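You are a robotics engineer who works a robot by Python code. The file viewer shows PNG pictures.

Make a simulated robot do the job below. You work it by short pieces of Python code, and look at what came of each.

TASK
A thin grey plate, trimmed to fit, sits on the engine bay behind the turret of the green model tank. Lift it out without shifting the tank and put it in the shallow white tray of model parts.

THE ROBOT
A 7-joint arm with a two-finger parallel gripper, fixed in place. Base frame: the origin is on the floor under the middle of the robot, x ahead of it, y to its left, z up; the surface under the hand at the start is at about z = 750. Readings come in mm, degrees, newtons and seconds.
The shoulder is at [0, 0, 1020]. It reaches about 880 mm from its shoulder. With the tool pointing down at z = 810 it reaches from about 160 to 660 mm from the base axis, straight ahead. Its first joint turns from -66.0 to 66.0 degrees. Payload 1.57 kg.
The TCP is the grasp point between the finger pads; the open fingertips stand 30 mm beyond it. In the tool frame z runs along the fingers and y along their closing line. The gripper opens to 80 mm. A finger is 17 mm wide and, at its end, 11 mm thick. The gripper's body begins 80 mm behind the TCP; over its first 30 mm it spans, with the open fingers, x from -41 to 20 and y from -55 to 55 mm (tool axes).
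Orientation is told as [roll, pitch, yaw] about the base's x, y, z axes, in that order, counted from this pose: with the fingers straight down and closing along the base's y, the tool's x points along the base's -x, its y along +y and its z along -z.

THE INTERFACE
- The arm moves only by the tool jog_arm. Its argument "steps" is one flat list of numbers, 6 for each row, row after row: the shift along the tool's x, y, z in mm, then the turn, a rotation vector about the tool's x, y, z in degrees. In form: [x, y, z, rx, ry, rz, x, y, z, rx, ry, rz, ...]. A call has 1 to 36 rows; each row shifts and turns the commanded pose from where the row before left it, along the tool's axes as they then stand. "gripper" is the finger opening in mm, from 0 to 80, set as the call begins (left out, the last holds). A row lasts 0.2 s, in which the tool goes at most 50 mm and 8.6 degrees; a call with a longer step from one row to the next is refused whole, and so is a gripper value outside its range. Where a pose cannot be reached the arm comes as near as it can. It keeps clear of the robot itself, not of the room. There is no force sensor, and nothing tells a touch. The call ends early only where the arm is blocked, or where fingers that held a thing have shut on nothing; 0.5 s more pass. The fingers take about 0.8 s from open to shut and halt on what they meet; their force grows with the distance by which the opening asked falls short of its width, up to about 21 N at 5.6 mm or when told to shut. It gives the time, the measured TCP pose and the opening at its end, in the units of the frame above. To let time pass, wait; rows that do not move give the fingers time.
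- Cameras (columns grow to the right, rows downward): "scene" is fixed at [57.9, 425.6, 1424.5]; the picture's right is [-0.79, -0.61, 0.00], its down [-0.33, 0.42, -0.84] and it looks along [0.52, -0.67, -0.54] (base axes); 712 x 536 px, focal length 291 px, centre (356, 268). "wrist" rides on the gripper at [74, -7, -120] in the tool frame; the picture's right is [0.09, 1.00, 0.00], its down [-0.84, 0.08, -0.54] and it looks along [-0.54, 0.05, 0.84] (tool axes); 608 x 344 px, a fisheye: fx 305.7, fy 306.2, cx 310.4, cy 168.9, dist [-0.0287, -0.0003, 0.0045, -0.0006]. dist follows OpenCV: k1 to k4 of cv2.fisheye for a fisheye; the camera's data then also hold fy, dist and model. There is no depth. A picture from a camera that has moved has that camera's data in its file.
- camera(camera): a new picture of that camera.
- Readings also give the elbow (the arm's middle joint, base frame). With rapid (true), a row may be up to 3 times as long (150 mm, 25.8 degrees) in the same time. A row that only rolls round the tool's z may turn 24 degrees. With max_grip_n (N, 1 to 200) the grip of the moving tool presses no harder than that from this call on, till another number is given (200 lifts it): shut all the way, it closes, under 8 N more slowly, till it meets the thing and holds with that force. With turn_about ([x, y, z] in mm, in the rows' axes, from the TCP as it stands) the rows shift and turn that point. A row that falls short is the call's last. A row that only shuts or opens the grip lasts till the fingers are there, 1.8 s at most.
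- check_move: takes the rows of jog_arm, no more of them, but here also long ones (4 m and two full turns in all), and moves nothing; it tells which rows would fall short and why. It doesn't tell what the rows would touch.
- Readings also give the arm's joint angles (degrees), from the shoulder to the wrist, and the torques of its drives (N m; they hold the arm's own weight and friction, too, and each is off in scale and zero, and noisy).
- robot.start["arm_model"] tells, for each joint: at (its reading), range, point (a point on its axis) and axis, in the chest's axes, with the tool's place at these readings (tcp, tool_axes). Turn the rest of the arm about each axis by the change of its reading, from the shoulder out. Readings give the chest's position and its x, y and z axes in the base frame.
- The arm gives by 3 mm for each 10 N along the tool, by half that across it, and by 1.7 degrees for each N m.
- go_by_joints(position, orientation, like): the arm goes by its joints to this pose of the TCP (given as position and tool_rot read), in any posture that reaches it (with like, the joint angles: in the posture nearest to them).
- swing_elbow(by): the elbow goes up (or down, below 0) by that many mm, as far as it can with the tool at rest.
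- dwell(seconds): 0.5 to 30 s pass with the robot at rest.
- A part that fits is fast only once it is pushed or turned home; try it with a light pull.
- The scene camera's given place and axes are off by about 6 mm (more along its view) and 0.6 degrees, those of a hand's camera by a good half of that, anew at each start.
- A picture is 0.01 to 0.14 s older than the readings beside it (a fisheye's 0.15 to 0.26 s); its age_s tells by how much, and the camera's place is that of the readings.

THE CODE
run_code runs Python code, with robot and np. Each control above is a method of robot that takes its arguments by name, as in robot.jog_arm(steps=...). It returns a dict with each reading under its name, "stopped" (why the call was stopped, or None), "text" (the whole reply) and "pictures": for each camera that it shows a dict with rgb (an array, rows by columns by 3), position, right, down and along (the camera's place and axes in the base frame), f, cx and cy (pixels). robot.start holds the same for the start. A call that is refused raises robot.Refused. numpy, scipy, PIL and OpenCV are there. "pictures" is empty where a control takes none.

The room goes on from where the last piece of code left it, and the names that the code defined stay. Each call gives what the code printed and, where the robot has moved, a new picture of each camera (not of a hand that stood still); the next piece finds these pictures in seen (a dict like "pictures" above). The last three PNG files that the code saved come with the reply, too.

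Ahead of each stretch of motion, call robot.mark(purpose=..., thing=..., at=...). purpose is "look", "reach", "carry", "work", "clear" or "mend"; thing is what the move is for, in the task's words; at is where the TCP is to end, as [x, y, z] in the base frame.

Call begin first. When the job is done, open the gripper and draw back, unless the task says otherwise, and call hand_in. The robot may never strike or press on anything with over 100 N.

Request:
begin()

```text
The code runs in /workdir/runs/start0.
t: 0.0
position: [427.7, 37.8, 973.7]
tool_rot: [-0.1, 0.0, 0.0]
finger_gap: 80.0
joint angles: [-5.3, 17.9, 13.0, 94.7, 0.0, 54.4, 5.3]
joint torques: [-0.22, -9.96, -7.7, -4.59, -0.02, 0.33, 0.11]
elbow: [176.2, 17.9, 1339.0]
chest position: [-1.6, 0.0, 1019.3]
chest axes: [[1.0, -0.0002, 0.0], [0.0002, 1.0, 0.0], [0.0, 0.0, 1.0]]
at 0 s; pictures: scene, wrist
```

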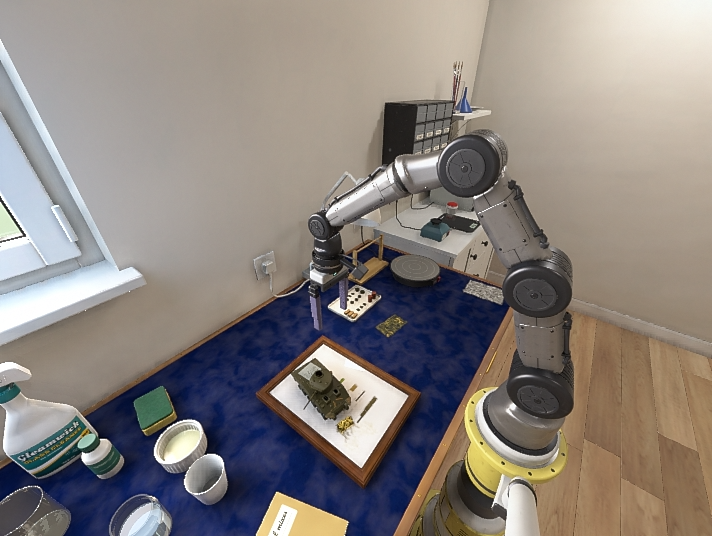

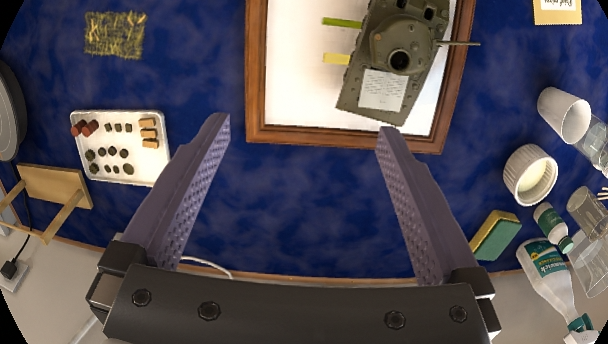

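```python
from PIL import Image
import cv2
s=robot.start
print(s.keys())
for k,v in s['pictures'].items():
    print(k,{a:(b if a!='rgb' else b.shape) for a,b in v.items()})
print(s['arm_model'])
def crop(p,box,k,name):
    im=Image.fromarray(p['rgb']).crop(box)
    im=im.resize((im.width*k,im.height*k),Image.BICUBIC); im.save(name)
crop(s['pictures']['wrist'],(300,0,500,140),6,'w.png')
crop(s['pictures']['scene'],(270,330,400,450),8,'s.png')
crop(s['pictures']['wrist'],(50,90,200,200),7,'t.png')
```

```text
dict_keys(['stopped', 'text', 't', 'position', 'tool_rot', 'finger_gap', 'joint angles', 'joint torques', 'elbow', 'chest position', 'chest axes', 'pictures', 'arm_model'])
scene {'position': array([  57.9,  425.6, 1424.5]), 'right': array([-0.7895, -0.6138,  0.    ]), 'down': array([-0.3302,  0.4247, -0.843 ]), 'along': array([ 0.5174, -0.6655, -0.5379]), 'f': 291.0, 'cx': 356.0, 'cy': 268.0, 'age_s': 0.025, 'rgb': (536, 712, 3)}
wrist {'position': array([ 354.7,   33.9, 1093.3]), 'right': array([-9.060e-02,  9.959e-01,  2.000e-04]), 'down': array([0.8373, 0.0761, 0.5414]), 'along': array([ 0.5393,  0.0493, -0.8407]), 'f': 305.7, 'cx': 310.4, 'cy': 168.9, 'fy': 306.2, 'dist': array([-0.0287, -0.0003,  0.0045, -0.0006]), 'model': 'fisheye', 'age_s': 0.249, 'rgb': (344, 608, 3)}
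{'at': [-5.29, 17.88, 12.98, 94.73, 0.0, 54.41, 5.3], 'range': [[-64.0, 64.0], [-84.0, 118.0], [-26.0, 95.0], [2.0, 147.0], [-164.0, 164.0], [-115.0, 115.0], [-172.0, 172.0]], 'point': [[0.0, 0.0, -118.0], [0.0, 0.0, 0.0], [56.5, 5.2, 175.9], [175.4, 16.2, 319.8], [267.3, 24.7, 289.0], [427.2, 39.5, 174.1], [427.2, 39.5, 108.1]], 'axis': [[0.0, 0.0, -1.0], [-0.0921, 0.9957, 0.0], [-0.0921, 0.9957, 0.0], [-0.0921, 0.9957, 0.0], [0.8097, 0.0749, -0.582], [-0.0922, 0.9957, -0.0001], [-0.0001, -0.0001, -1.0]], 'slides': [False, False, False, False, False, False, False], 'tcp': [427.1, 39.5, -46.9], 'tool_axes': [[-1.0, 0.0002, 0.0001], [0.0002, 1.0, -0.0001], [-0.0001, -0.0001, -1.0]]}
at 0 s; pictures: w.png, s.png, t.png
```

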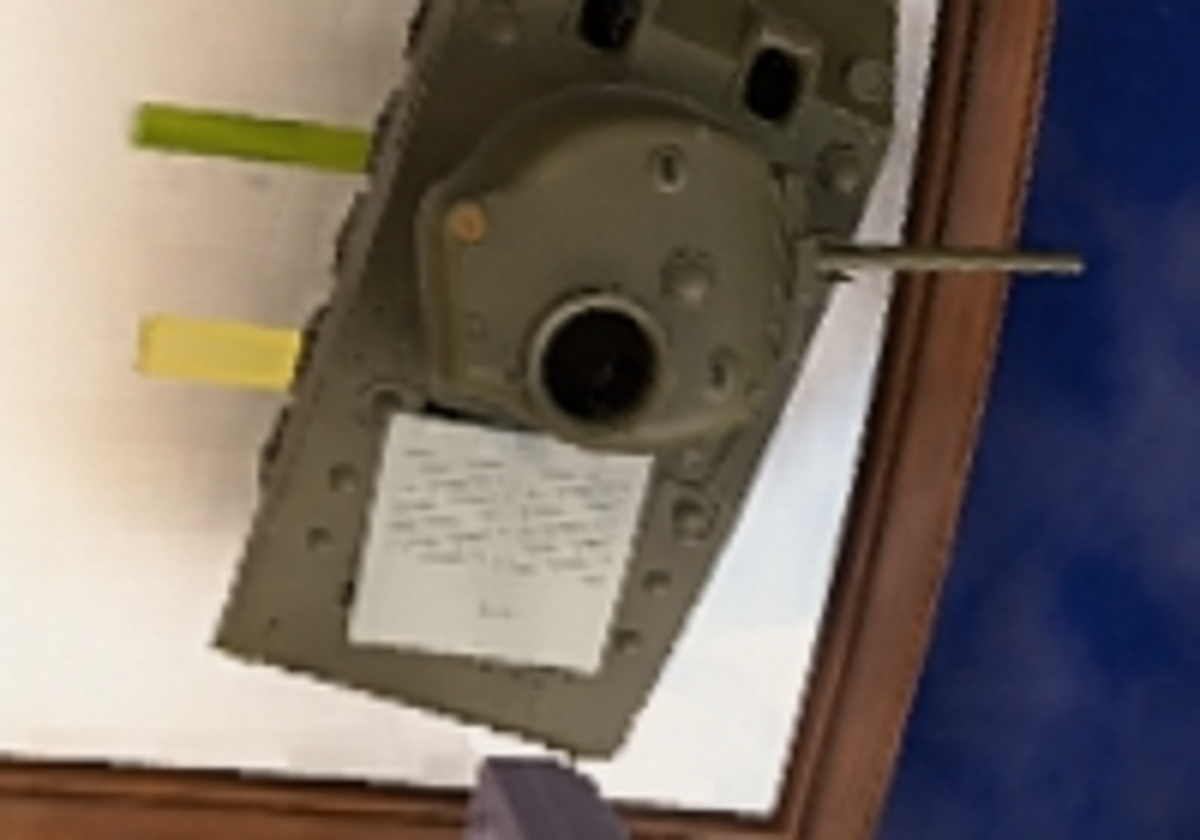

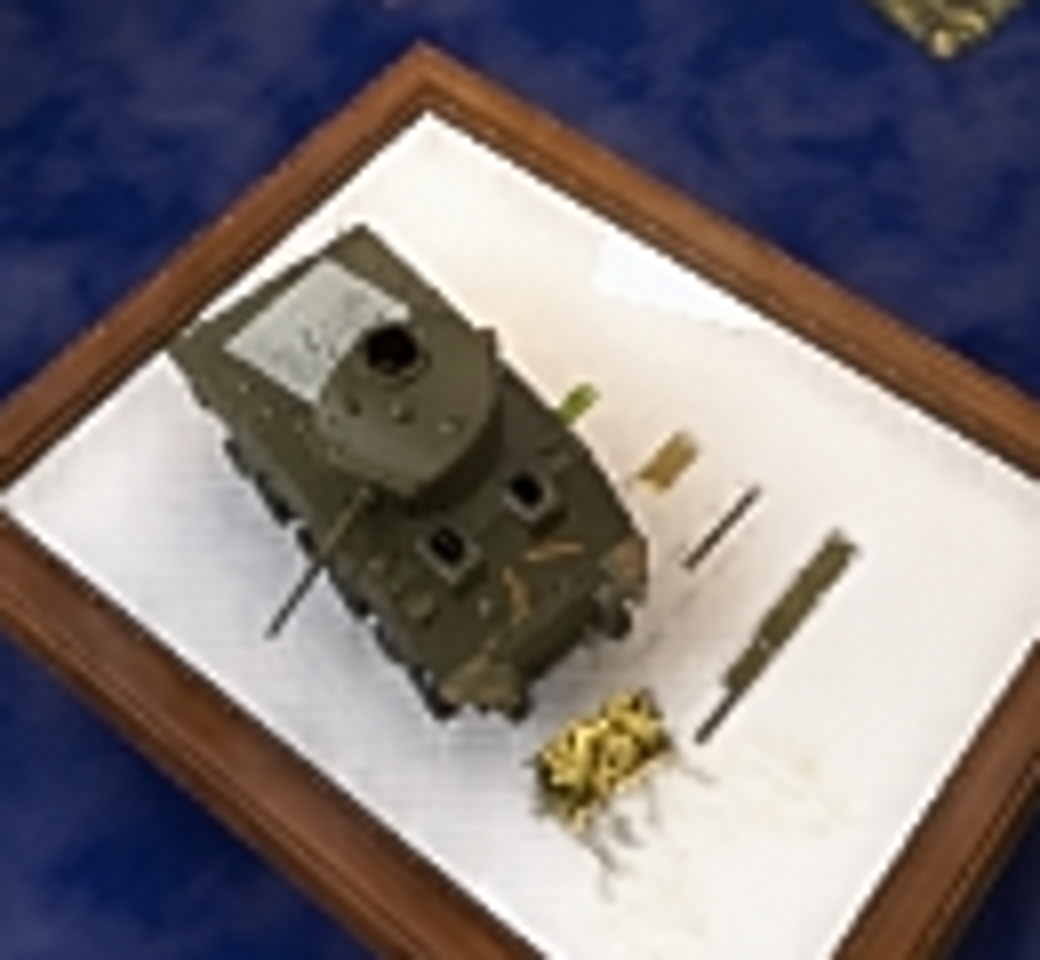

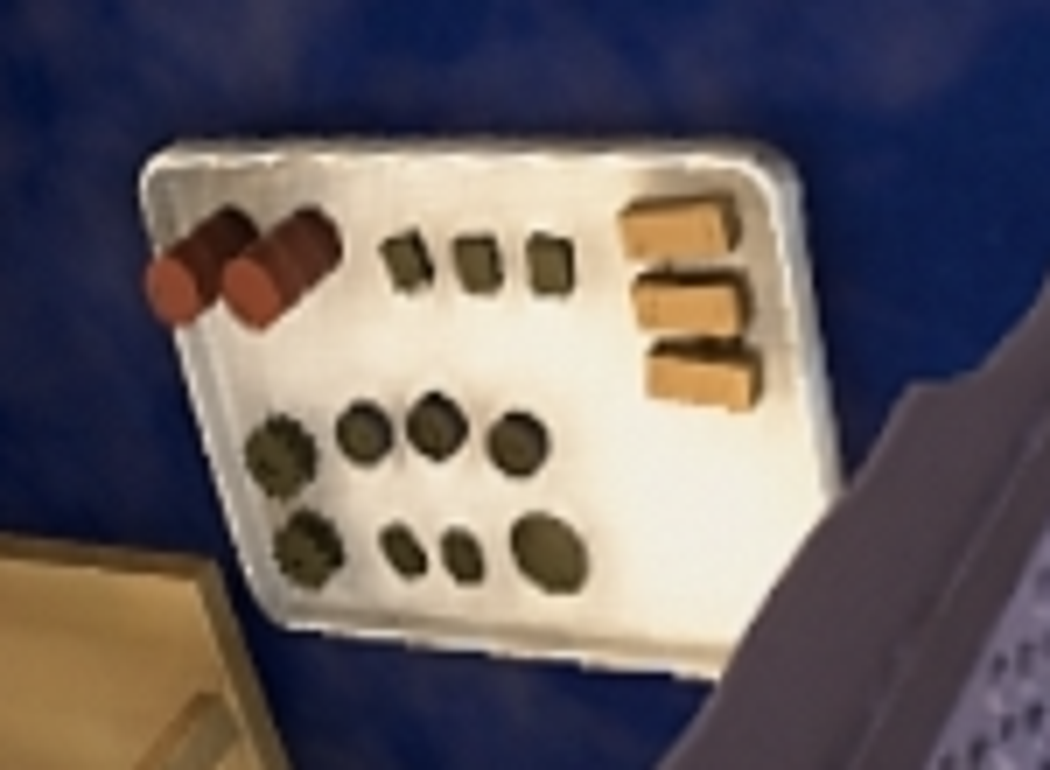

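```python
from scipy.spatial.transform import Rotation as Rot
def ray(p,u,v):
    if p.get('model')=='fisheye':
        x=(u-p['cx'])/p['f']; y=(v-p['cy'])/p['fy']; td=np.hypot(x,y); k=p['dist']; t=td
        for _ in range(20): t=td/(1+k[0]*t**2+k[1]*t**4+k[2]*t**6+k[3]*t**8)
        d=np.array([x/td*np.sin(t),y/td*np.sin(t),np.cos(t)])
    else:
        d=np.array([(u-p['cx'])/p['f'],(v-p['cy'])/p['f'],1.])
    w=d[0]*np.array(p['right'])+d[1]*np.array(p['down'])+d[2]*np.array(p['along'])
    return np.array(p['position'],float),w/np.linalg.norm(w)
def proj(p,X):
    d=np.array(X,float)-p['position']; c=np.array([d@p['right'],d@p['down'],d@p['along']])
    if p.get('model')=='fisheye':
        r=np.hypot(c[0],c[1]); t=np.arctan2(r,c[2]); k=p['dist']
        td=t*(1+k[0]*t**2+k[1]*t**4+k[2]*t**6+k[3]*t**8)
        return np.array([p['cx']+p['f']*td*c[0]/r,p['cy']+p['fy']*td*c[1]/r])
    return np.array([p['cx']+p['f']*c[0]/c[2],p['cy']+p['f']*c[1]/c[2]])
def onz(p,u,v,z):
    o,d=ray(p,u,v); return o+d*(z-o[2])/d[2]
def tri(obs):
    A=np.zeros((3,3));b=np.zeros(3)
    for p,u,v in obs:
        o,d=ray(p,u,v);M=np.eye(3)-np.outer(d,d);A+=M;b+=M@o
    X=np.linalg.solve(A,b)
    return X,[np.round(proj(p,X)-[u,v],1) for p,u,v in obs]
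np.set_printoptions(precision=1,suppress=True)
W0=s['pictures']['wrist'];S0=s['pictures']['scene']
def c2p(x,y,box,k): return (box[0]+x/k-0.5,box[1]+y/k-0.5)
pairs={'plate rear -y':((350,640),(325,260)),'plate rear +y':((597,672),(224,347)),'plate front -y':((392,415),(412,313)),'plate front +y':((655,457),(312,404)),
'hull rear -y':((213,645),(362,224)),'hull rear +y':((615,760),(165,347)),'cupola':((597,362),(391,349)),'gun':((1082,265),(270,634)),'hatch1':((772,84),(448,546)),'hatch2':((606,15),(526,491)),'board corner':((775,812),(0,497))}
for k,(a,b) in pairs.items():
    print(k,*tri([(W0,*c2p(*a,(300,0),6)),(S0,*c2p(*b,(270,330),8))]))
crop(S0,(315,270,395,335),12,'s.png')
for q in [(150,150),(790,150),(270,625),(720,680),(600,420),(820,420),(600,640)]:
    print(q,onz(W0,*c2p(*q,(50,90),7),757))
```

```text
plate rear -y [464.7  93.8 802.6] [array([0.9, 3.5]), array([1.2, 0.6])]
plate rear +y [464.6 138.3 803.8] [array([0.8, 3.4]), array([1.2, 0.7])]
plate front -y [423.3  94.1 808.7] [array([1.5, 4.2]), array([1.6, 0.6])]
plate front +y [423.2 138.6 810.5] [array([1.2, 4. ]), array([1.5, 0.7])]
hull rear -y [470.9  71.4 795. ] [array([0.9, 3.2]), array([1.1, 0.6])]
hull rear +y [483.3 147.5 798.2] [array([0.6, 3.2]), array([1.1, 0.8])]
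cupola [405.7 119.5 830.9] [array([1.7, 4.8]), array([1.8, 0.7])]
gun [372.7 202.6 823. ] [array([1.1, 3.6]), array([1.6, 0.6])]
hatch1 [357.7 147.2 810.9] [array([1.9, 4.4]), array([1.9, 0.5])]
hatch2 [352.6 118.9 809.3] [array([2.2, 4.5]), array([1.9, 0.3])]
board corner [506.8 201.1 760.7] [array([0.5, 2.9]), array([1.2, 0.9])]
(150, 150) [ 500.1 -313.3  757. ]
(790, 150) [ 499.8 -143.2  757. ]
(270, 625) [ 623.9 -317.   757. ]
(720, 680) [ 624.  -182.3  757. ]
(600, 420) [ 560.3 -198.4  757. ]
(820, 420) [ 556.9 -144.9  757. ]
(600, 640) [ 616.6 -212.4  757. ]
at 0 s; pictures: s.png
```

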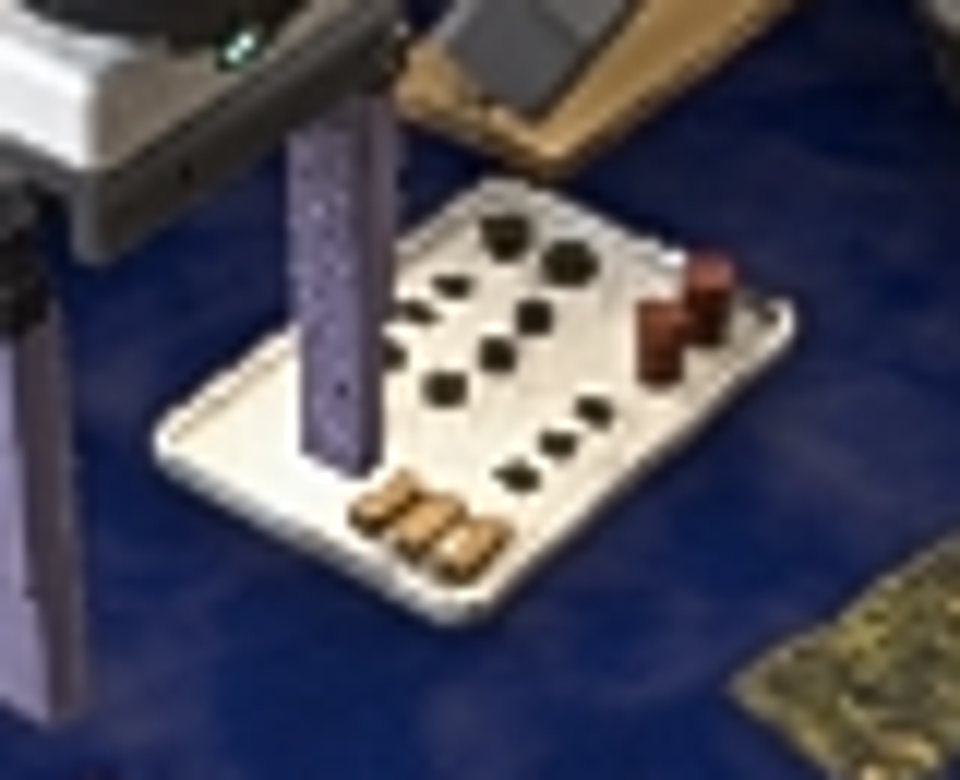

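```python
R0=np.diag([-1.,1,-1])
def RM(rpy): return Rot.from_euler('xyz',rpy,degrees=True).as_matrix()@R0
cmd={'p':np.array(s['position'],float),'R':RM(s['tool_rot'])}
log=[]
def rows_for(poses):
    p,R=cmd['p'],cmd['R'];rows=[]
    for q,Q in poses:
        rows+=list(R.T@(q-p))+list(Rot.from_matrix(R.T@Q).as_rotvec(degrees=True)); p,R=q,Q
    return [float(x) for x in rows]
def line(p1,rpy,n):
    p0,Ra=cmd['p'],cmd['R'];rv=Rot.from_matrix(Ra.T@RM(rpy)).as_rotvec();out=[]
    for i in range(1,n+1):
        a=0.5-0.5*np.cos(np.pi*i/n)
        out.append((p0+a*(np.array(p1,float)-p0),Ra@Rot.from_rotvec(a*rv).as_matrix()))
    return out
def run(poses,**kw):
    r=robot.jog_arm(steps=rows_for(poses),**kw)
    cmd['p'],cmd['R']=poses[-1]
    log.append((cmd['p'].copy(),cmd['R'].copy(),r)); print(r['text']); print('cmd',cmd['p']); return r
rpy=[0,8.5,0]; n=-RM(rpy)[:,2]
C=np.array([444,116,806.])
T=C+n*(30+65)
print(robot.check_move(steps=rows_for(line(T,rpy,8)))['text'])
robot.mark(purpose='reach',thing='thin grey plate',at=list(C+n*30))
r=run(line(T,rpy,8),gripper=56)
```

```text
every row is in reach
t: 1.9
position: [456.3, 119.1, 900.2]
tool_rot: [0.2, 8.3, 0.0]
finger_gap: 56.1
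joint angles: [-13.5, 34.2, 12.9, 81.8, 2.4, 59.2, 12.1]
joint torques: [0.14, -13.24, -8.4, -4.38, 0.06, 0.36, 0.16]
elbow: [252.7, 57.7, 1276.2]
joints allow a turn about the tool's z of: [160.0, -180.0]
chest position: [-1.6, 0.0, 1019.3]
chest axes: [[1.0, 0.0, 0.0], [0.0, 1.0, 0.0], [0.0, 0.0, 1.0]]
cmd [458. 116. 900.]
at 2 s; pictures: scene, wrist
```

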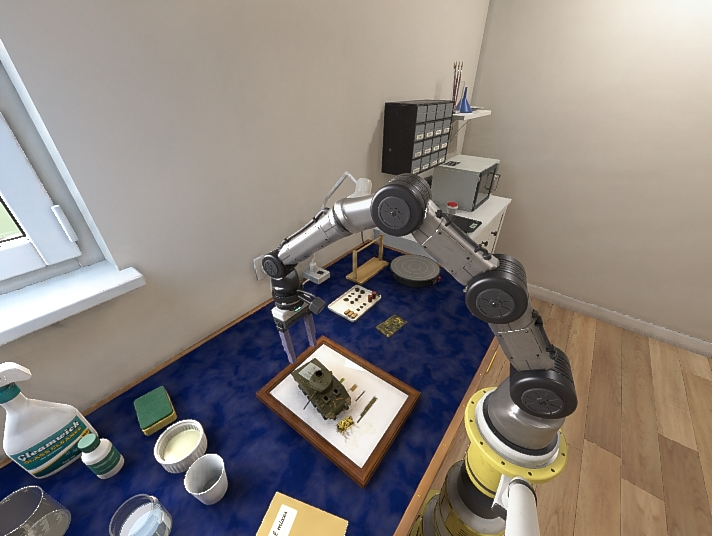

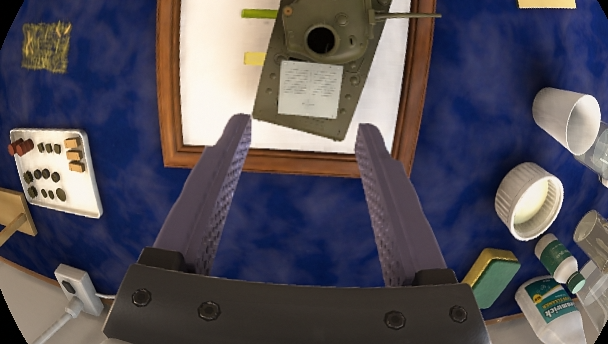

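```python
def grab(cam,k=6):
    ps=[robot.camera(camera=cam)['pictures'][cam] for _ in range(k)]
    p=dict(ps[-1]); p['f32']=np.mean([q['rgb'].astype(np.float32) for q in ps],0); p['rgb']=np.clip(p['f32']+.5,0,255).astype(np.uint8); return p
W1=grab('wrist');S1=grab('scene')
print({a:b for a,b in W1.items() if a not in('rgb','f32')})
crop(W1,(240,30,380,150),9,'w.png')
crop(S1,(275,335,365,425),12,'s.png')
crop(W1,(0,115,120,230),9,'t.png')
```

```text
{'position': array([ 401.5,  112.3, 1029.4]), 'right': array([-0.1,  1. ,  0. ]), 'down': array([0.9, 0.1, 0.4]), 'along': array([ 0.4,  0.1, -0.9]), 'f': 305.7, 'cx': 310.4, 'cy': 168.9, 'fy': 306.2, 'dist': array([-0., -0.,  0., -0.]), 'model': 'fisheye', 'age_s': 0.253}
at 2 s; pictures: w.png, s.png, t.png
```

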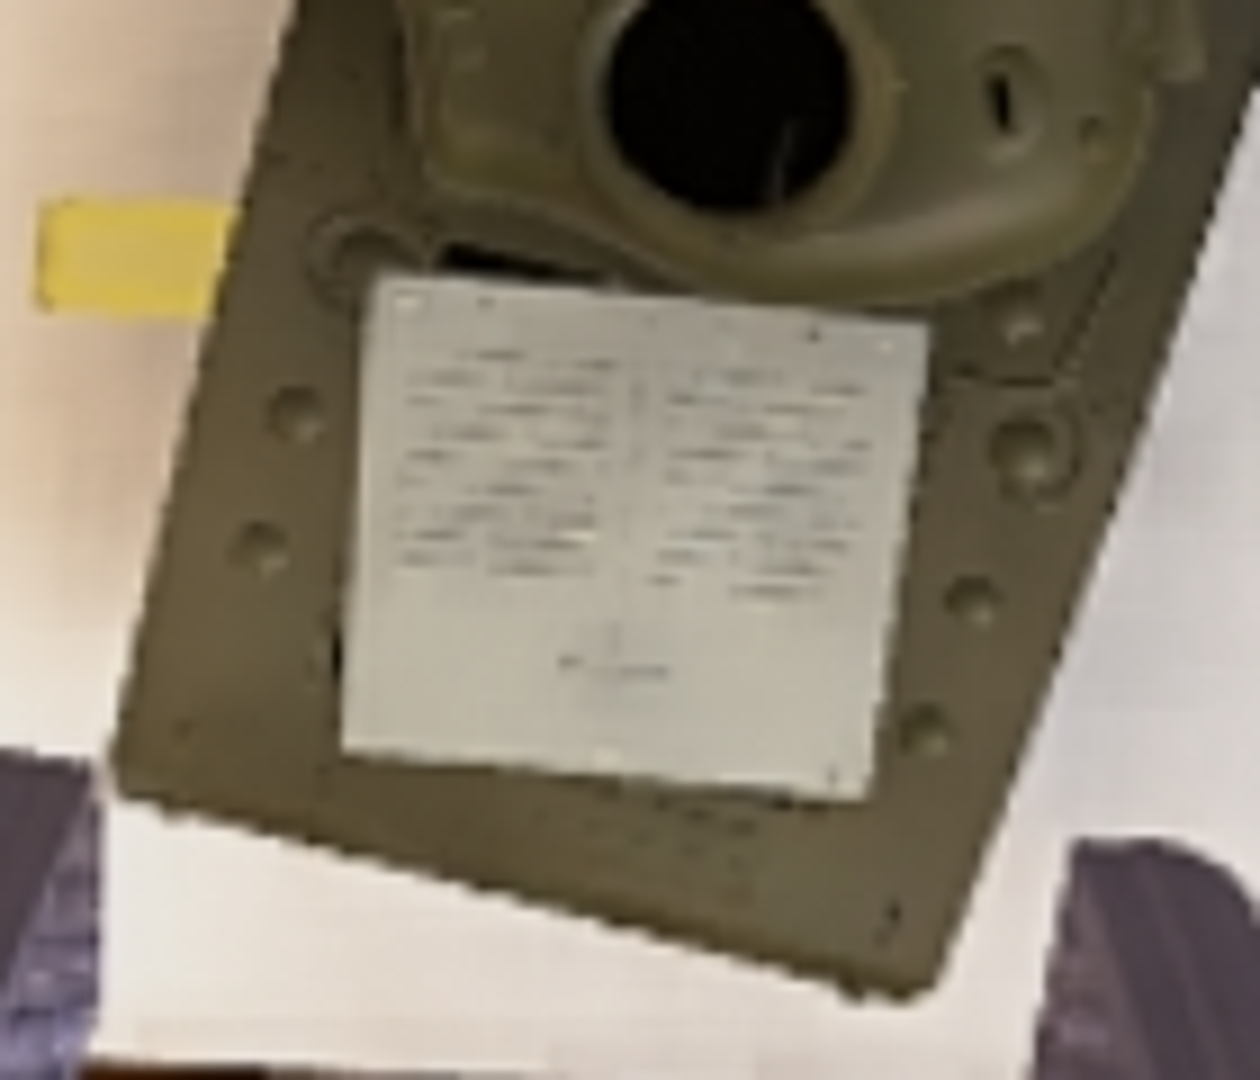

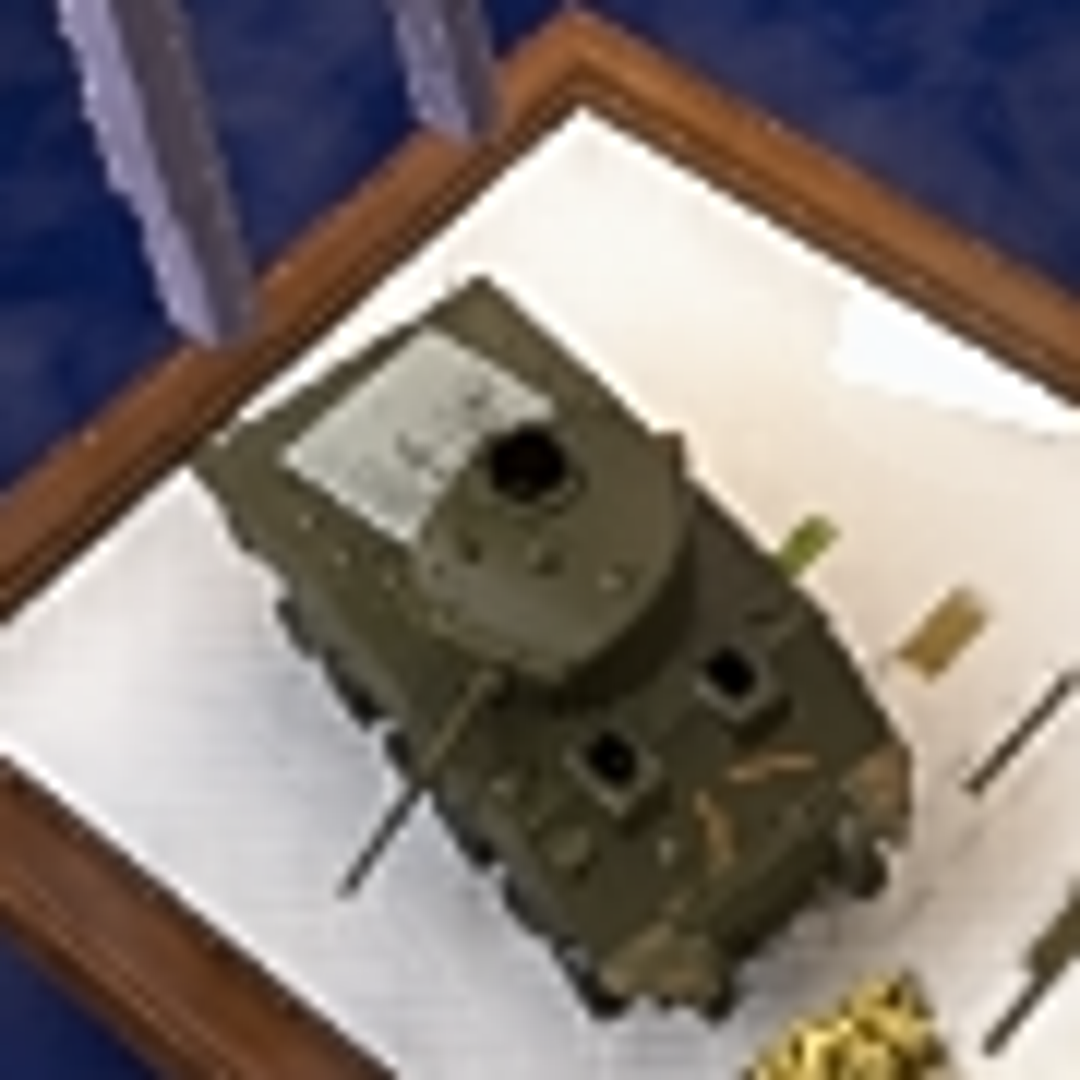

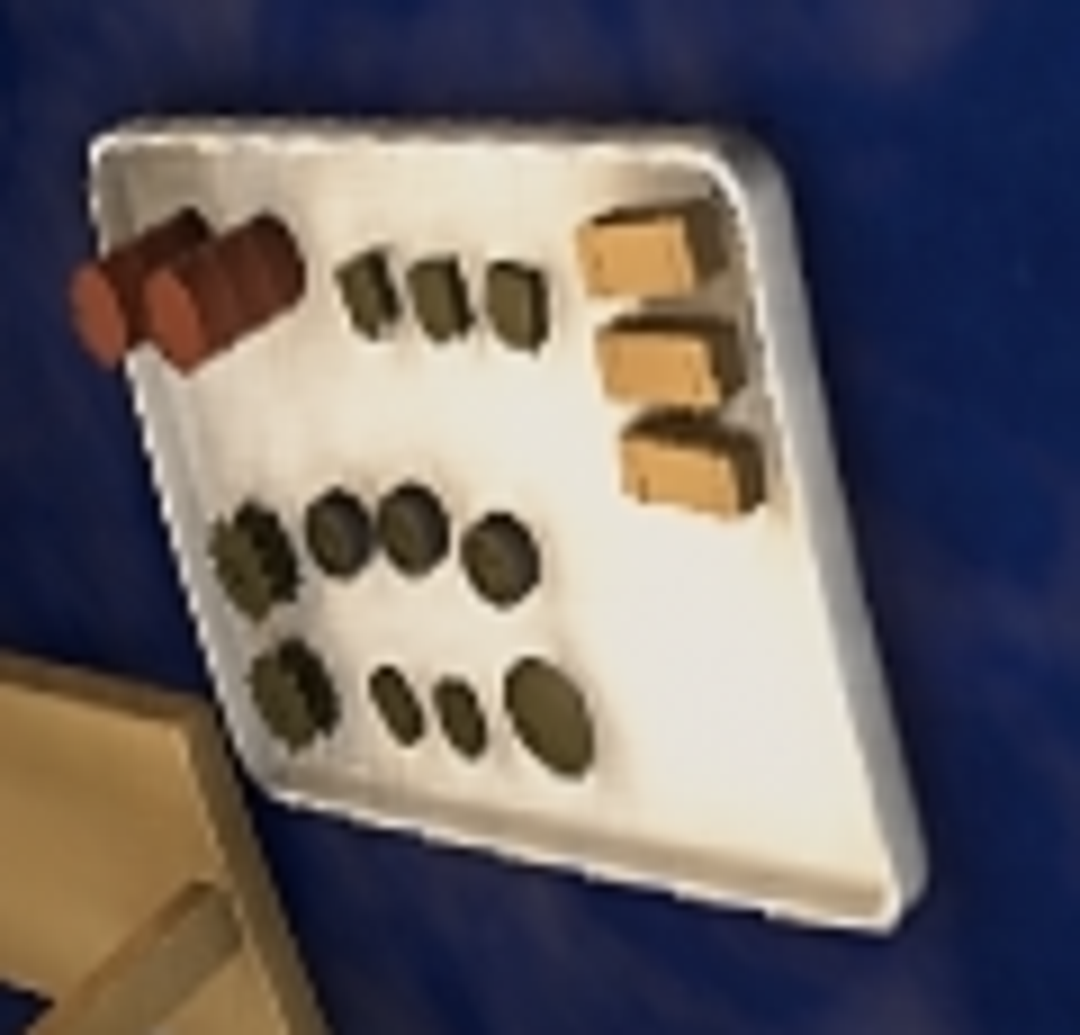

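```python
np.set_printoptions(precision=2,suppress=True)
from PIL import ImageDraw
def over(p,box,k,pts,name=None,gam=1.0):
    a=(255*(p['rgb']/255.)**gam).astype(np.uint8)
    im=Image.fromarray(a).crop(box); im=im.resize((im.width*k,im.height*k),Image.BICUBIC); d=ImageDraw.Draw(im)
    for u,v in pts:
        x=(u+.5-box[0])*k;y=(v+.5-box[1])*k; d.ellipse([x-3,y-3,x+3,y+3],outline=(255,0,0))
    if name: im.save(name)
    return im
def tips(r,g):
    P=np.array(r['position']);R=RM(r['tool_rot'])
    return [P+R@np.array([x,sg*(g/2+t),z]) for sg in(-1,1) for x in(-8.5,8.5) for t in(0,11) for z in (30,0)]
def hcat(ims,name):
    o=Image.new('RGB',(sum(i.width for i in ims),max(i.height for i in ims)));x=0
    for i in ims:o.paste(i,(x,0));x+=i.width
    o.save(name)
r1=r
pts=[proj(W1,X) for X in tips(r1,56.1)]
hcat([over(W1,(195,100,265,190),10,pts,gam=.7),over(W1,(340,110,410,200),10,pts,gam=.7)],'a.png')
pts=[proj(W0,X) for X in tips(s,80)]
hcat([over(W0,(175,100,245,190),10,pts,gam=.7),over(W0,(360,110,430,200),10,pts,gam=.7)],'b.png')
hcat([over(S0,(295,270,365,340),10,[proj(S0,X) for X in tips(s,80)]),over(S1,(265,300,335,370),10,[proj(S1,X) for X in tips(r1,56.1)])],'c.png')
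am=s['arm_model']
def fk(q):
    M=np.eye(4)
    for i in range(7):
        R=Rot.from_rotvec(np.array(am['axis'][i])*np.radians(q[i]-am['at'][i])).as_matrix();p=np.array(am['point'][i]);A=np.eye(4);A[:3,:3]=R;A[:3,3]=p-R@p;M=M@A
    return M[:3,:3]@am['tcp']+M[:3,3]+[0,0,1020],Rot.from_matrix(M[:3,:3]).as_euler('xyz',degrees=True)
print(fk(s['joint angles']),fk(r1['joint angles']),r1['joint angles'],r1['position'])
```

```text
(array([427.23,  39.59, 972.95]), array([0.  , 0.  , 0.01])) (array([456.8 , 117.8 , 898.93]), array([0.13, 8.33, 0.04])) [-13.5, 34.2, 12.9, 81.8, 2.4, 59.2, 12.1] [456.3, 119.1, 900.2]
at 2 s; pictures: a.png, b.png, c.png
```

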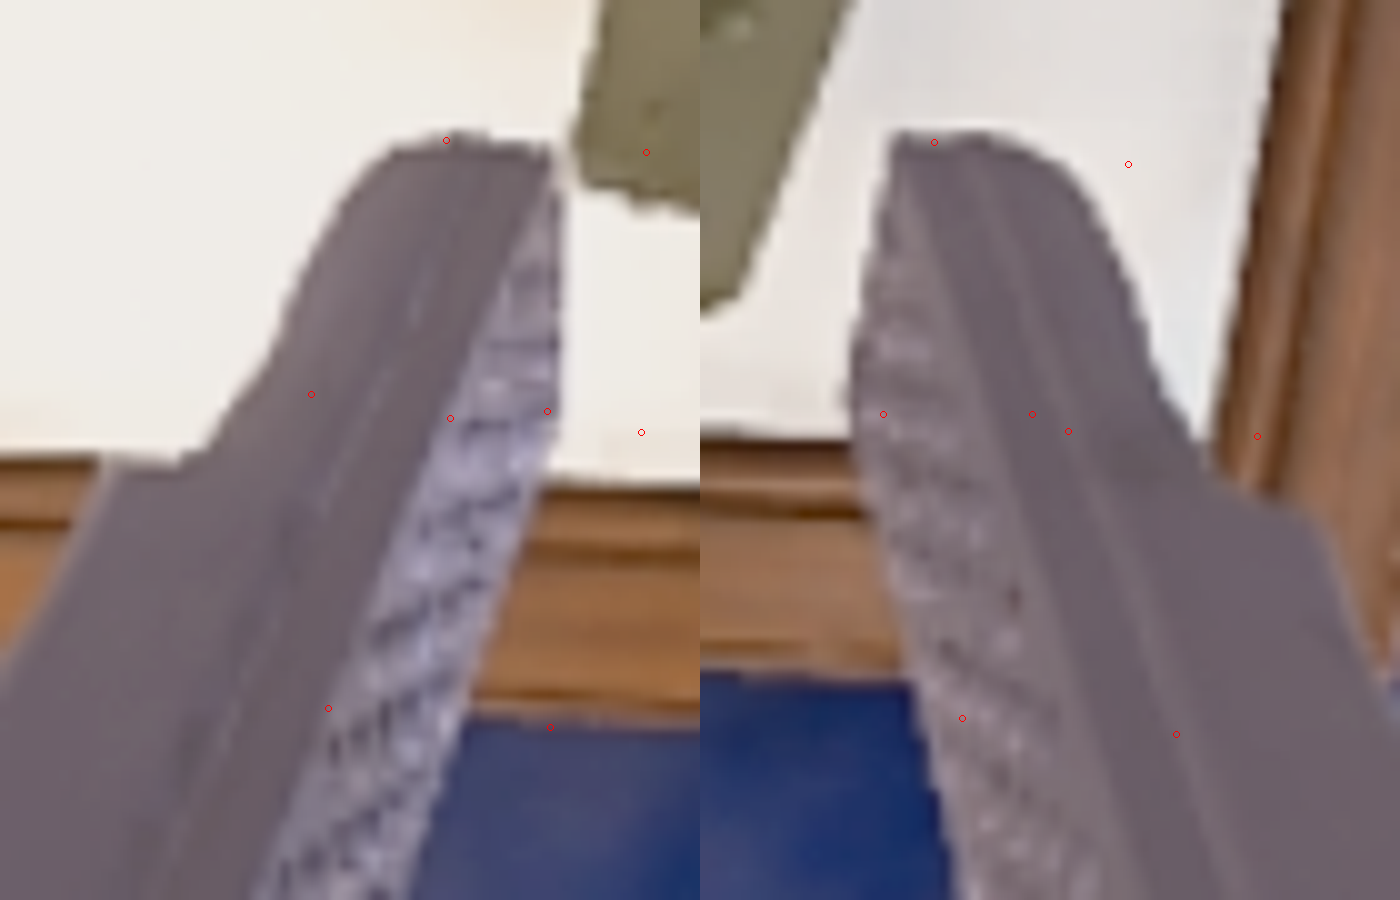

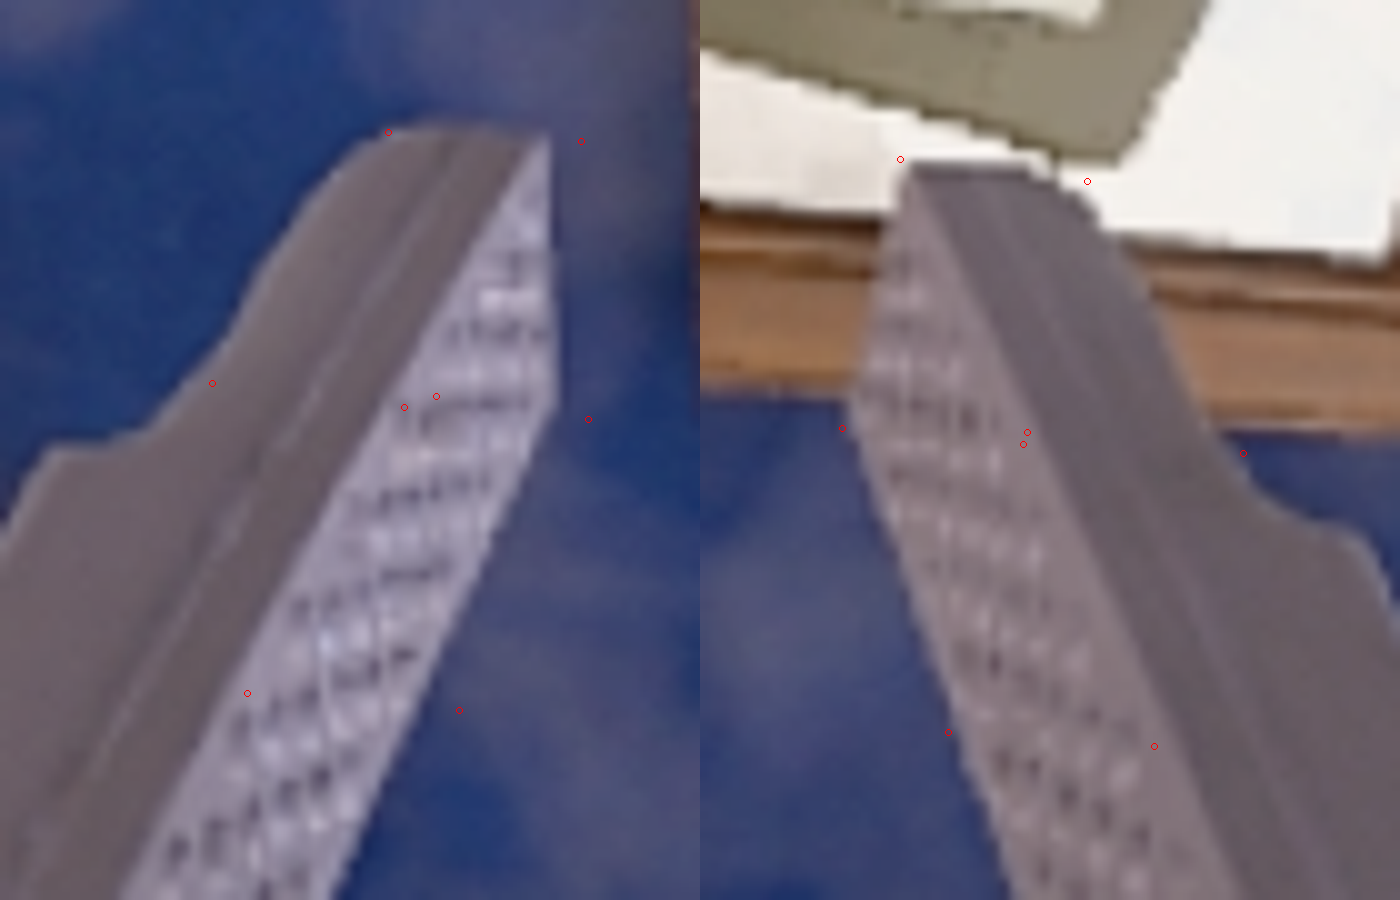

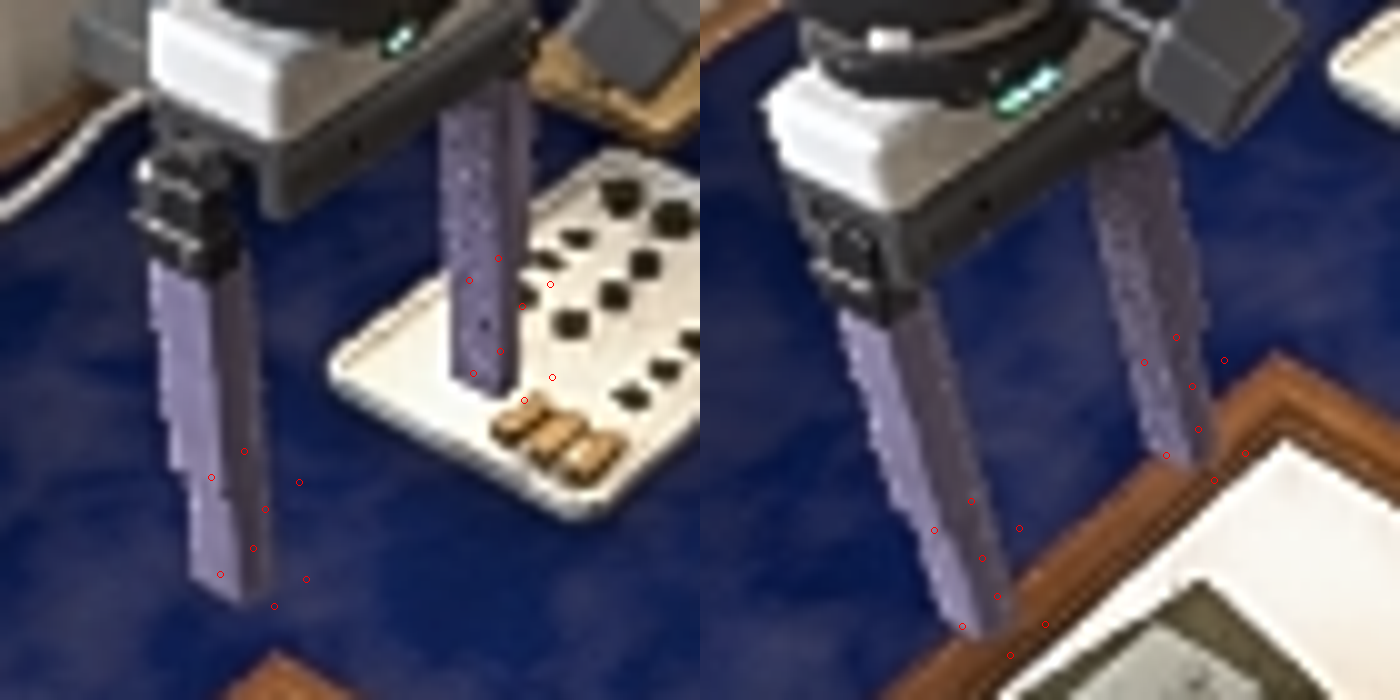

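```python
from scipy.ndimage import map_coordinates, gaussian_filter
from scipy.optimize import least_squares
def gray(p): 
    a=p.get('f32',p['rgb']).astype(np.float32); return a@np.array([.299,.587,.114],np.float32)
def edgepts(p,a,b,t0=.08,t1=.92,w=2.5,G=None):
    G=gray(p) if G is None else G
    a=np.array(a,float);b=np.array(b,float);L=np.linalg.norm(b-a);d=(b-a)/L;nn=np.array([-d[1],d[0]]);out=[]
    ss=np.arange(-w,w+.01,.1)
    for t in np.linspace(t0,t1,max(5,int(L*(t1-t0)))):
        c=a+t*(b-a);P=c+ss[:,None]*nn;v=map_coordinates(G,[P[:,1],P[:,0]],order=3)
        g=np.gradient(v)*np.sign(v[-1]-v[0]);g=np.clip(g-.3*g.max(),0,None)
        out.append(c+nn*(g@ss)/g.sum())
    return np.array(out)
def camray(p,u,v):
    o,d=ray(p,u,v);M=np.array([p['right'],p['down'],p['along']]).T;c=np.linalg.solve(M,d);return c/np.linalg.norm(c)
def campx(p,c):
    M=np.array([p['right'],p['down'],p['along']]);return proj(p,p['position']+np.linalg.solve(M,c)*100)
def fitplane(p,pts):
    D=np.array([camray(p,*q) for q in pts]);w=np.ones(len(D))
    for _ in range(6):
        nn=np.linalg.svd(D*w[:,None])[2][-1];e=D@nn*p['f'];w=1/np.sqrt(1+(e/.4)**2)
    return nn,np.std(e)
def quad(p,cs,rng={}):
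    for it in range(2):
        N=[fitplane(p,edgepts(p,cs[i],cs[(i+1)%4],*rng.get(i,(.08,.92)))) for i in range(4)];o=[]
        for i in range(4):
            c=np.cross(N[i-1][0],N[i][0]);c*=np.sign(c[2]);o.append(campx(p,c/np.linalg.norm(c)))
        cs=o
    print('edge rms',[round(x[1],2) for x in N]);return np.array(cs)
# order: front -y, front +y, rear +y, rear -y
q0=quad(W0,[c2p(*a,(300,0),6) for a in[(392,415),(655,457),(597,672),(350,640)]],{0:(.06,.55)})
q1=quad(W1,[c2p(*a,(240,30),9) for a in[(375,278),(930,325),(868,800),(343,748)]])
print(q0,q1)
P=[]
for a,b in zip(q0,q1):
    X,e=tri([(W0,*a),(W1,*b)]);P.append(X);print(X,e)
P=np.array(P);print([np.linalg.norm(P[i]-P[i-1]) for i in range(4)],P.mean(0))
for nm,a,b in [('b1',(345,478),(297,413)),('b2',(318,540),(260,548)),('b3',(690,515),(1030,455)),('b4',(655,580),(972,602)),('b5',(625,640),(925,730)),('bay',(428,402),(445,243)),('h-',(213,645),(110,790)),('h+',(615,760),(930,1003))]:
    print(nm,*tri([(W0,*c2p(*a,(300,0),6)),(W1,*c2p(*b,(240,30),9))]))
```

```text
edge rms [np.float64(0.13), np.float64(0.17), np.float64(0.21), np.float64(0.18)]
edge rms [np.float64(0.18), np.float64(0.22), np.float64(0.25), np.float64(0.26)]
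[[364.86  68.2 ]
 [408.49  75.76]
 [399.   111.64]
 [357.14 106.21]] [[280.65  59.6 ]
 [343.15  65.82]
 [335.73 118.29]
 [277.27 113.14]]
[419.91  94.6  798.94] [array([ 0.8, -1. ]), array([-1. ,  1.4])]
[420.53 141.06 800.01] [array([ 1.1, -1.1]), array([-1.5,  1.7])]
[464.01 141.45 792.1 ] [array([ 0.8, -1.1]), array([-1. ,  1.6])]
[464.11  94.39 790.67] [array([ 0.6, -1.1]), array([-0.8,  1.6])]
[np.float64(44.96371830981604), np.float64(46.482626182093824), np.float64(44.18708400300318), np.float64(47.07994433853298)] [442.14 117.87 795.43]
b1 [433.    89.   795.71] [array([ 0.8, -1.2]), array([-1. ,  1.6])]
b2 [445.45  86.37 793.02] [array([ 0.7, -1.1]), array([-0.8,  1.5])]
b3 [430.86 151.32 795.8 ] [array([ 1., -1.]), array([-1.3,  1.5])]
b4 [444.9  148.58 792.32] [array([ 0.8, -1. ]), array([-1.1,  1.4])]
b5 [457.55 146.12 790.36] [array([ 0.8, -1.1]), array([-1.1,  1.6])]
bay [417.26 100.47 798.72] [array([ 0.9, -1.1]), array([-1.1,  1.6])]
h- [471.71  72.13 780.27] [array([ 0.5, -1. ]), array([-0.6,  1.3])]
h+ [484.36 151.12 785.16] [array([ 0.3, -0.6]), array([-0.4,  0.8])]
at 2 s; pictures: none, as the robot has not moved
```

```python
def projN(p,X):
    d=X-p['position']; c=np.stack([d@p['right'],d@p['down'],d@p['along']],-1)
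    if p.get('model')=='fisheye':
        r=np.hypot(c[...,0],c[...,1])+1e-12; t=np.arctan2(r,c[...,2]); k=p['dist']
        td=t*(1+k[0]*t**2+k[1]*t**4+k[2]*t**6+k[3]*t**8)
        return np.stack([p['cx']+p['f']*td*c[...,0]/r,p['cy']+p['fy']*td*c[...,1]/r],-1)
    return np.stack([p['cx']+p['f']*c[...,0]/c[...,2],p['cy']+p['f']*c[...,1]/c[...,2]],-1)
def ortho(p,z,xr=(180,760),yr=(-420,480),st=1.):
    xs=np.arange(*xr,st);ys=np.arange(*yr,st);X=np.stack([*np.meshgrid(xs,ys,indexing='ij'),np.full((len(xs),len(ys)),z)],-1)
    uv=projN(p,X).astype(np.float32)
    return cv2.remap(p.get('f32',p['rgb']).astype(np.float32),uv[...,0],uv[...,1],cv2.INTER_CUBIC)
def sv(a,name): Image.fromarray(np.clip(a,0,255).astype(np.uint8)).save(name)
for p,nm in[(W0,'a'),(W1,'b'),(S1,'c')]: sv(255*(np.clip(ortho(p,750),0,255)/255)**.7,nm+'.png')
for p,rr in[(W0,s),(W1,r1)]:
    pf,ef=fk(rr['joint angles']);M=np.array([p['right'],p['down'],p['along']]).T
    print(RM(ef).T@(p['position']-pf), RM(rr['tool_rot']).T@(p['position']-rr['position']));print(np.round(RM(ef).T@M,4).tolist())
```

```text
[  72.53   -5.67 -120.35] [  73.     -4.11 -119.59]
[[0.0904, -0.8373, -0.5393], [0.9959, 0.076, 0.0492], [-0.0002, -0.5414, 0.8407]]
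[  73.63   -5.18 -121.09] [  72.88   -6.38 -119.96]
[[0.0928, -0.8373, -0.5388], [0.9957, 0.0782, 0.05], [0.0003, -0.5412, 0.8409]]
at 2 s; pictures: a.png, b.png, c.png
```

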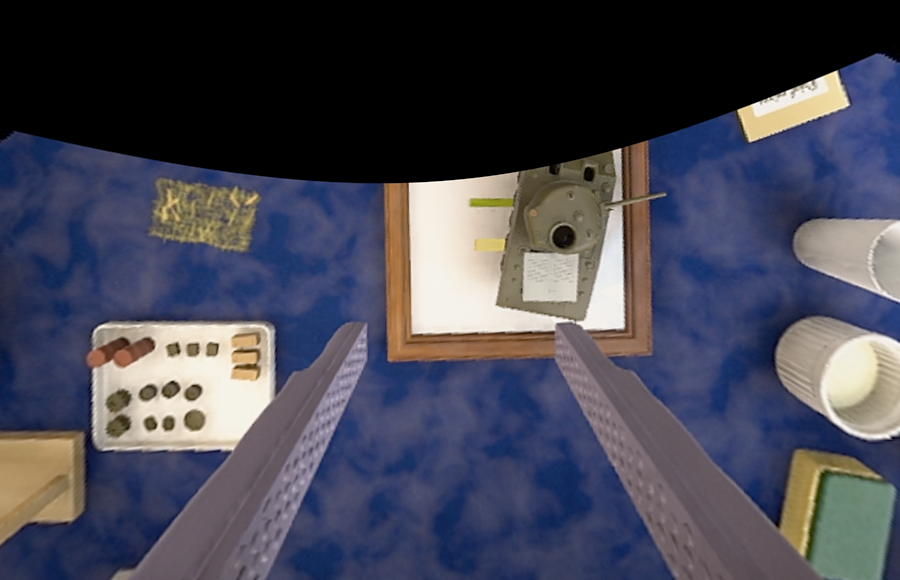

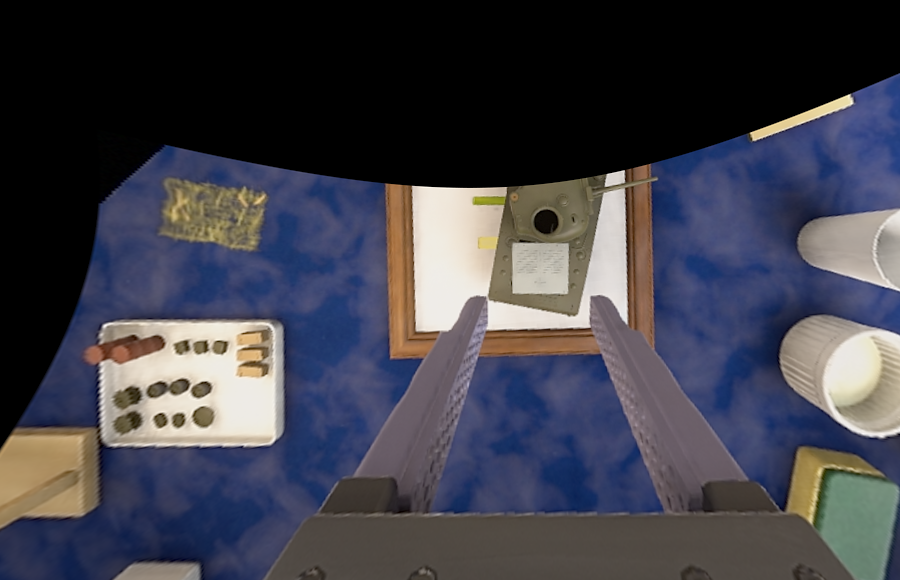

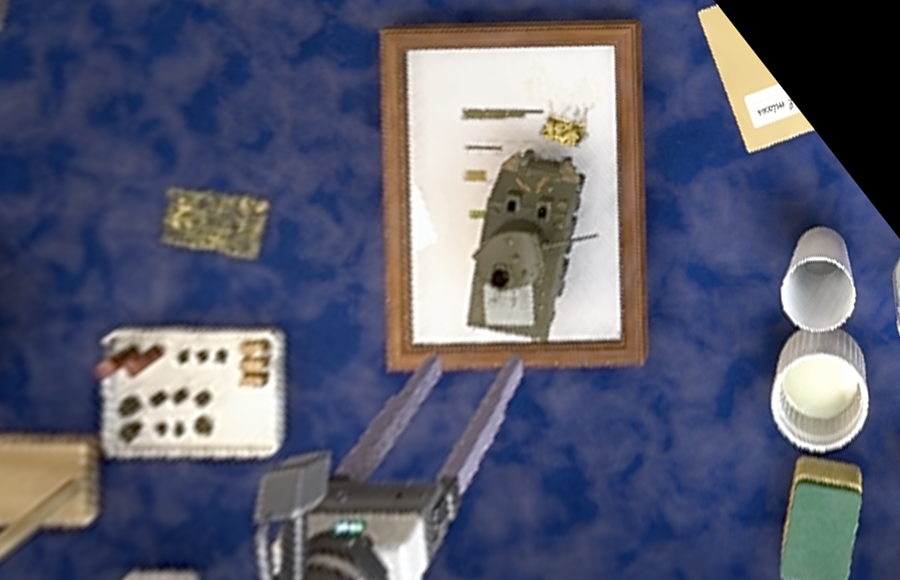

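```python
from scipy.ndimage import binary_erosion
XR=(180,760);YR=(-420,480)
def prep(p,z):
    o=ortho(p,z);m=(o[...,2]>1.55*o[...,0]+3)&(o[...,2]>1.45*o[...,1])&(o[...,2]>25)
    m=cv2.morphologyEx(m.astype(np.uint8),cv2.MORPH_CLOSE,np.ones((5,5),np.uint8))>0
    m=binary_erosion(m,iterations=5)
    g=np.log(np.clip(o[...,0]*.5+o[...,1]*.5,3,255));mf=m.astype(np.float32)
    bl=lambda sg:gaussian_filter(g*mf,sg)/(gaussian_filter(mf,sg)+1e-6)
    return ((bl(1.8)-bl(10))*mf).astype(np.float32),m
def mat_tracks(cams,z,ref,h=18,sr=13,thr=.8):
    pr={k:prep(p,z) for k,p in cams.items()};T=[]
    H,Wd=pr[ref[0]][1].shape
    for i in range(h+sr,H-h-sr,20):
      for j in range(h+sr,Wd-h-sr,20):
        rf=[k for k in ref if pr[k][1][i-h:i+h+1,j-h:j+h+1].mean()>.93]
        if not rf: continue
        rf=rf[0];t=pr[rf][0][i-h:i+h+1,j-h:j+h+1];ob={rf:proj(cams[rf],[XR[0]+i,YR[0]+j,z])}
        for k in cams:
            if k==rf: continue
            c=cv2.matchTemplate(pr[k][0][i-h-sr:i+h+sr+1,j-h-sr:j+h+sr+1],t,cv2.TM_CCOEFF_NORMED);a,b=np.unravel_index(c.argmax(),c.shape)
            if c[a,b]<thr or min(a,b)==0 or max(a,b)==2*sr: continue
            ii,jj=i+a-sr,j+b-sr
            if pr[k][1][ii-h:ii+h+1,jj-h:jj+h+1].mean()<.93: continue
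            da=.5*(c[a-1,b]-c[a+1,b])/(c[a-1,b]-2*c[a,b]+c[a+1,b]);db=.5*(c[a,b-1]-c[a,b+1])/(c[a,b-1]-2*c[a,b]+c[a,b+1])
            ob[k]=proj(cams[k],[XR[0]+ii+da,YR[0]+jj+db,z])
        if len(ob)>1:T.append(ob)
    return T,pr
cams={'W0':W0,'W1':W1,'S':S1}
TR,pr=mat_tracks(cams,750,['W0','W1'])
from collections import Counter
print(len(TR),Counter(tuple(sorted(t)) for t in TR))
sv(np.vstack([128+500*pr[k][0] for k in pr]),'a.png')
qS=quad(S1,[c2p(*a,(275,335),12) for a in[(558,412),(412,545),(283,460),(430,328)]],{0:(.03,.2)})
print(qS)
over(S1,(290,355,330,390),24,qS,'b.png')
```

```text
218 Counter({('S', 'W0', 'W1'): 114, ('S', 'W1'): 38, ('W0', 'W1'): 33, ('S', 'W0'): 33})
edge rms [np.float64(0.33), np.float64(0.06), np.float64(0.74), np.float64(0.7)]
[[321.05 368.4 ]
 [304.01 376.99]
 [297.99 372.96]
 [307.87 360.09]]
at 2 s; pictures: a.png, b.png
```

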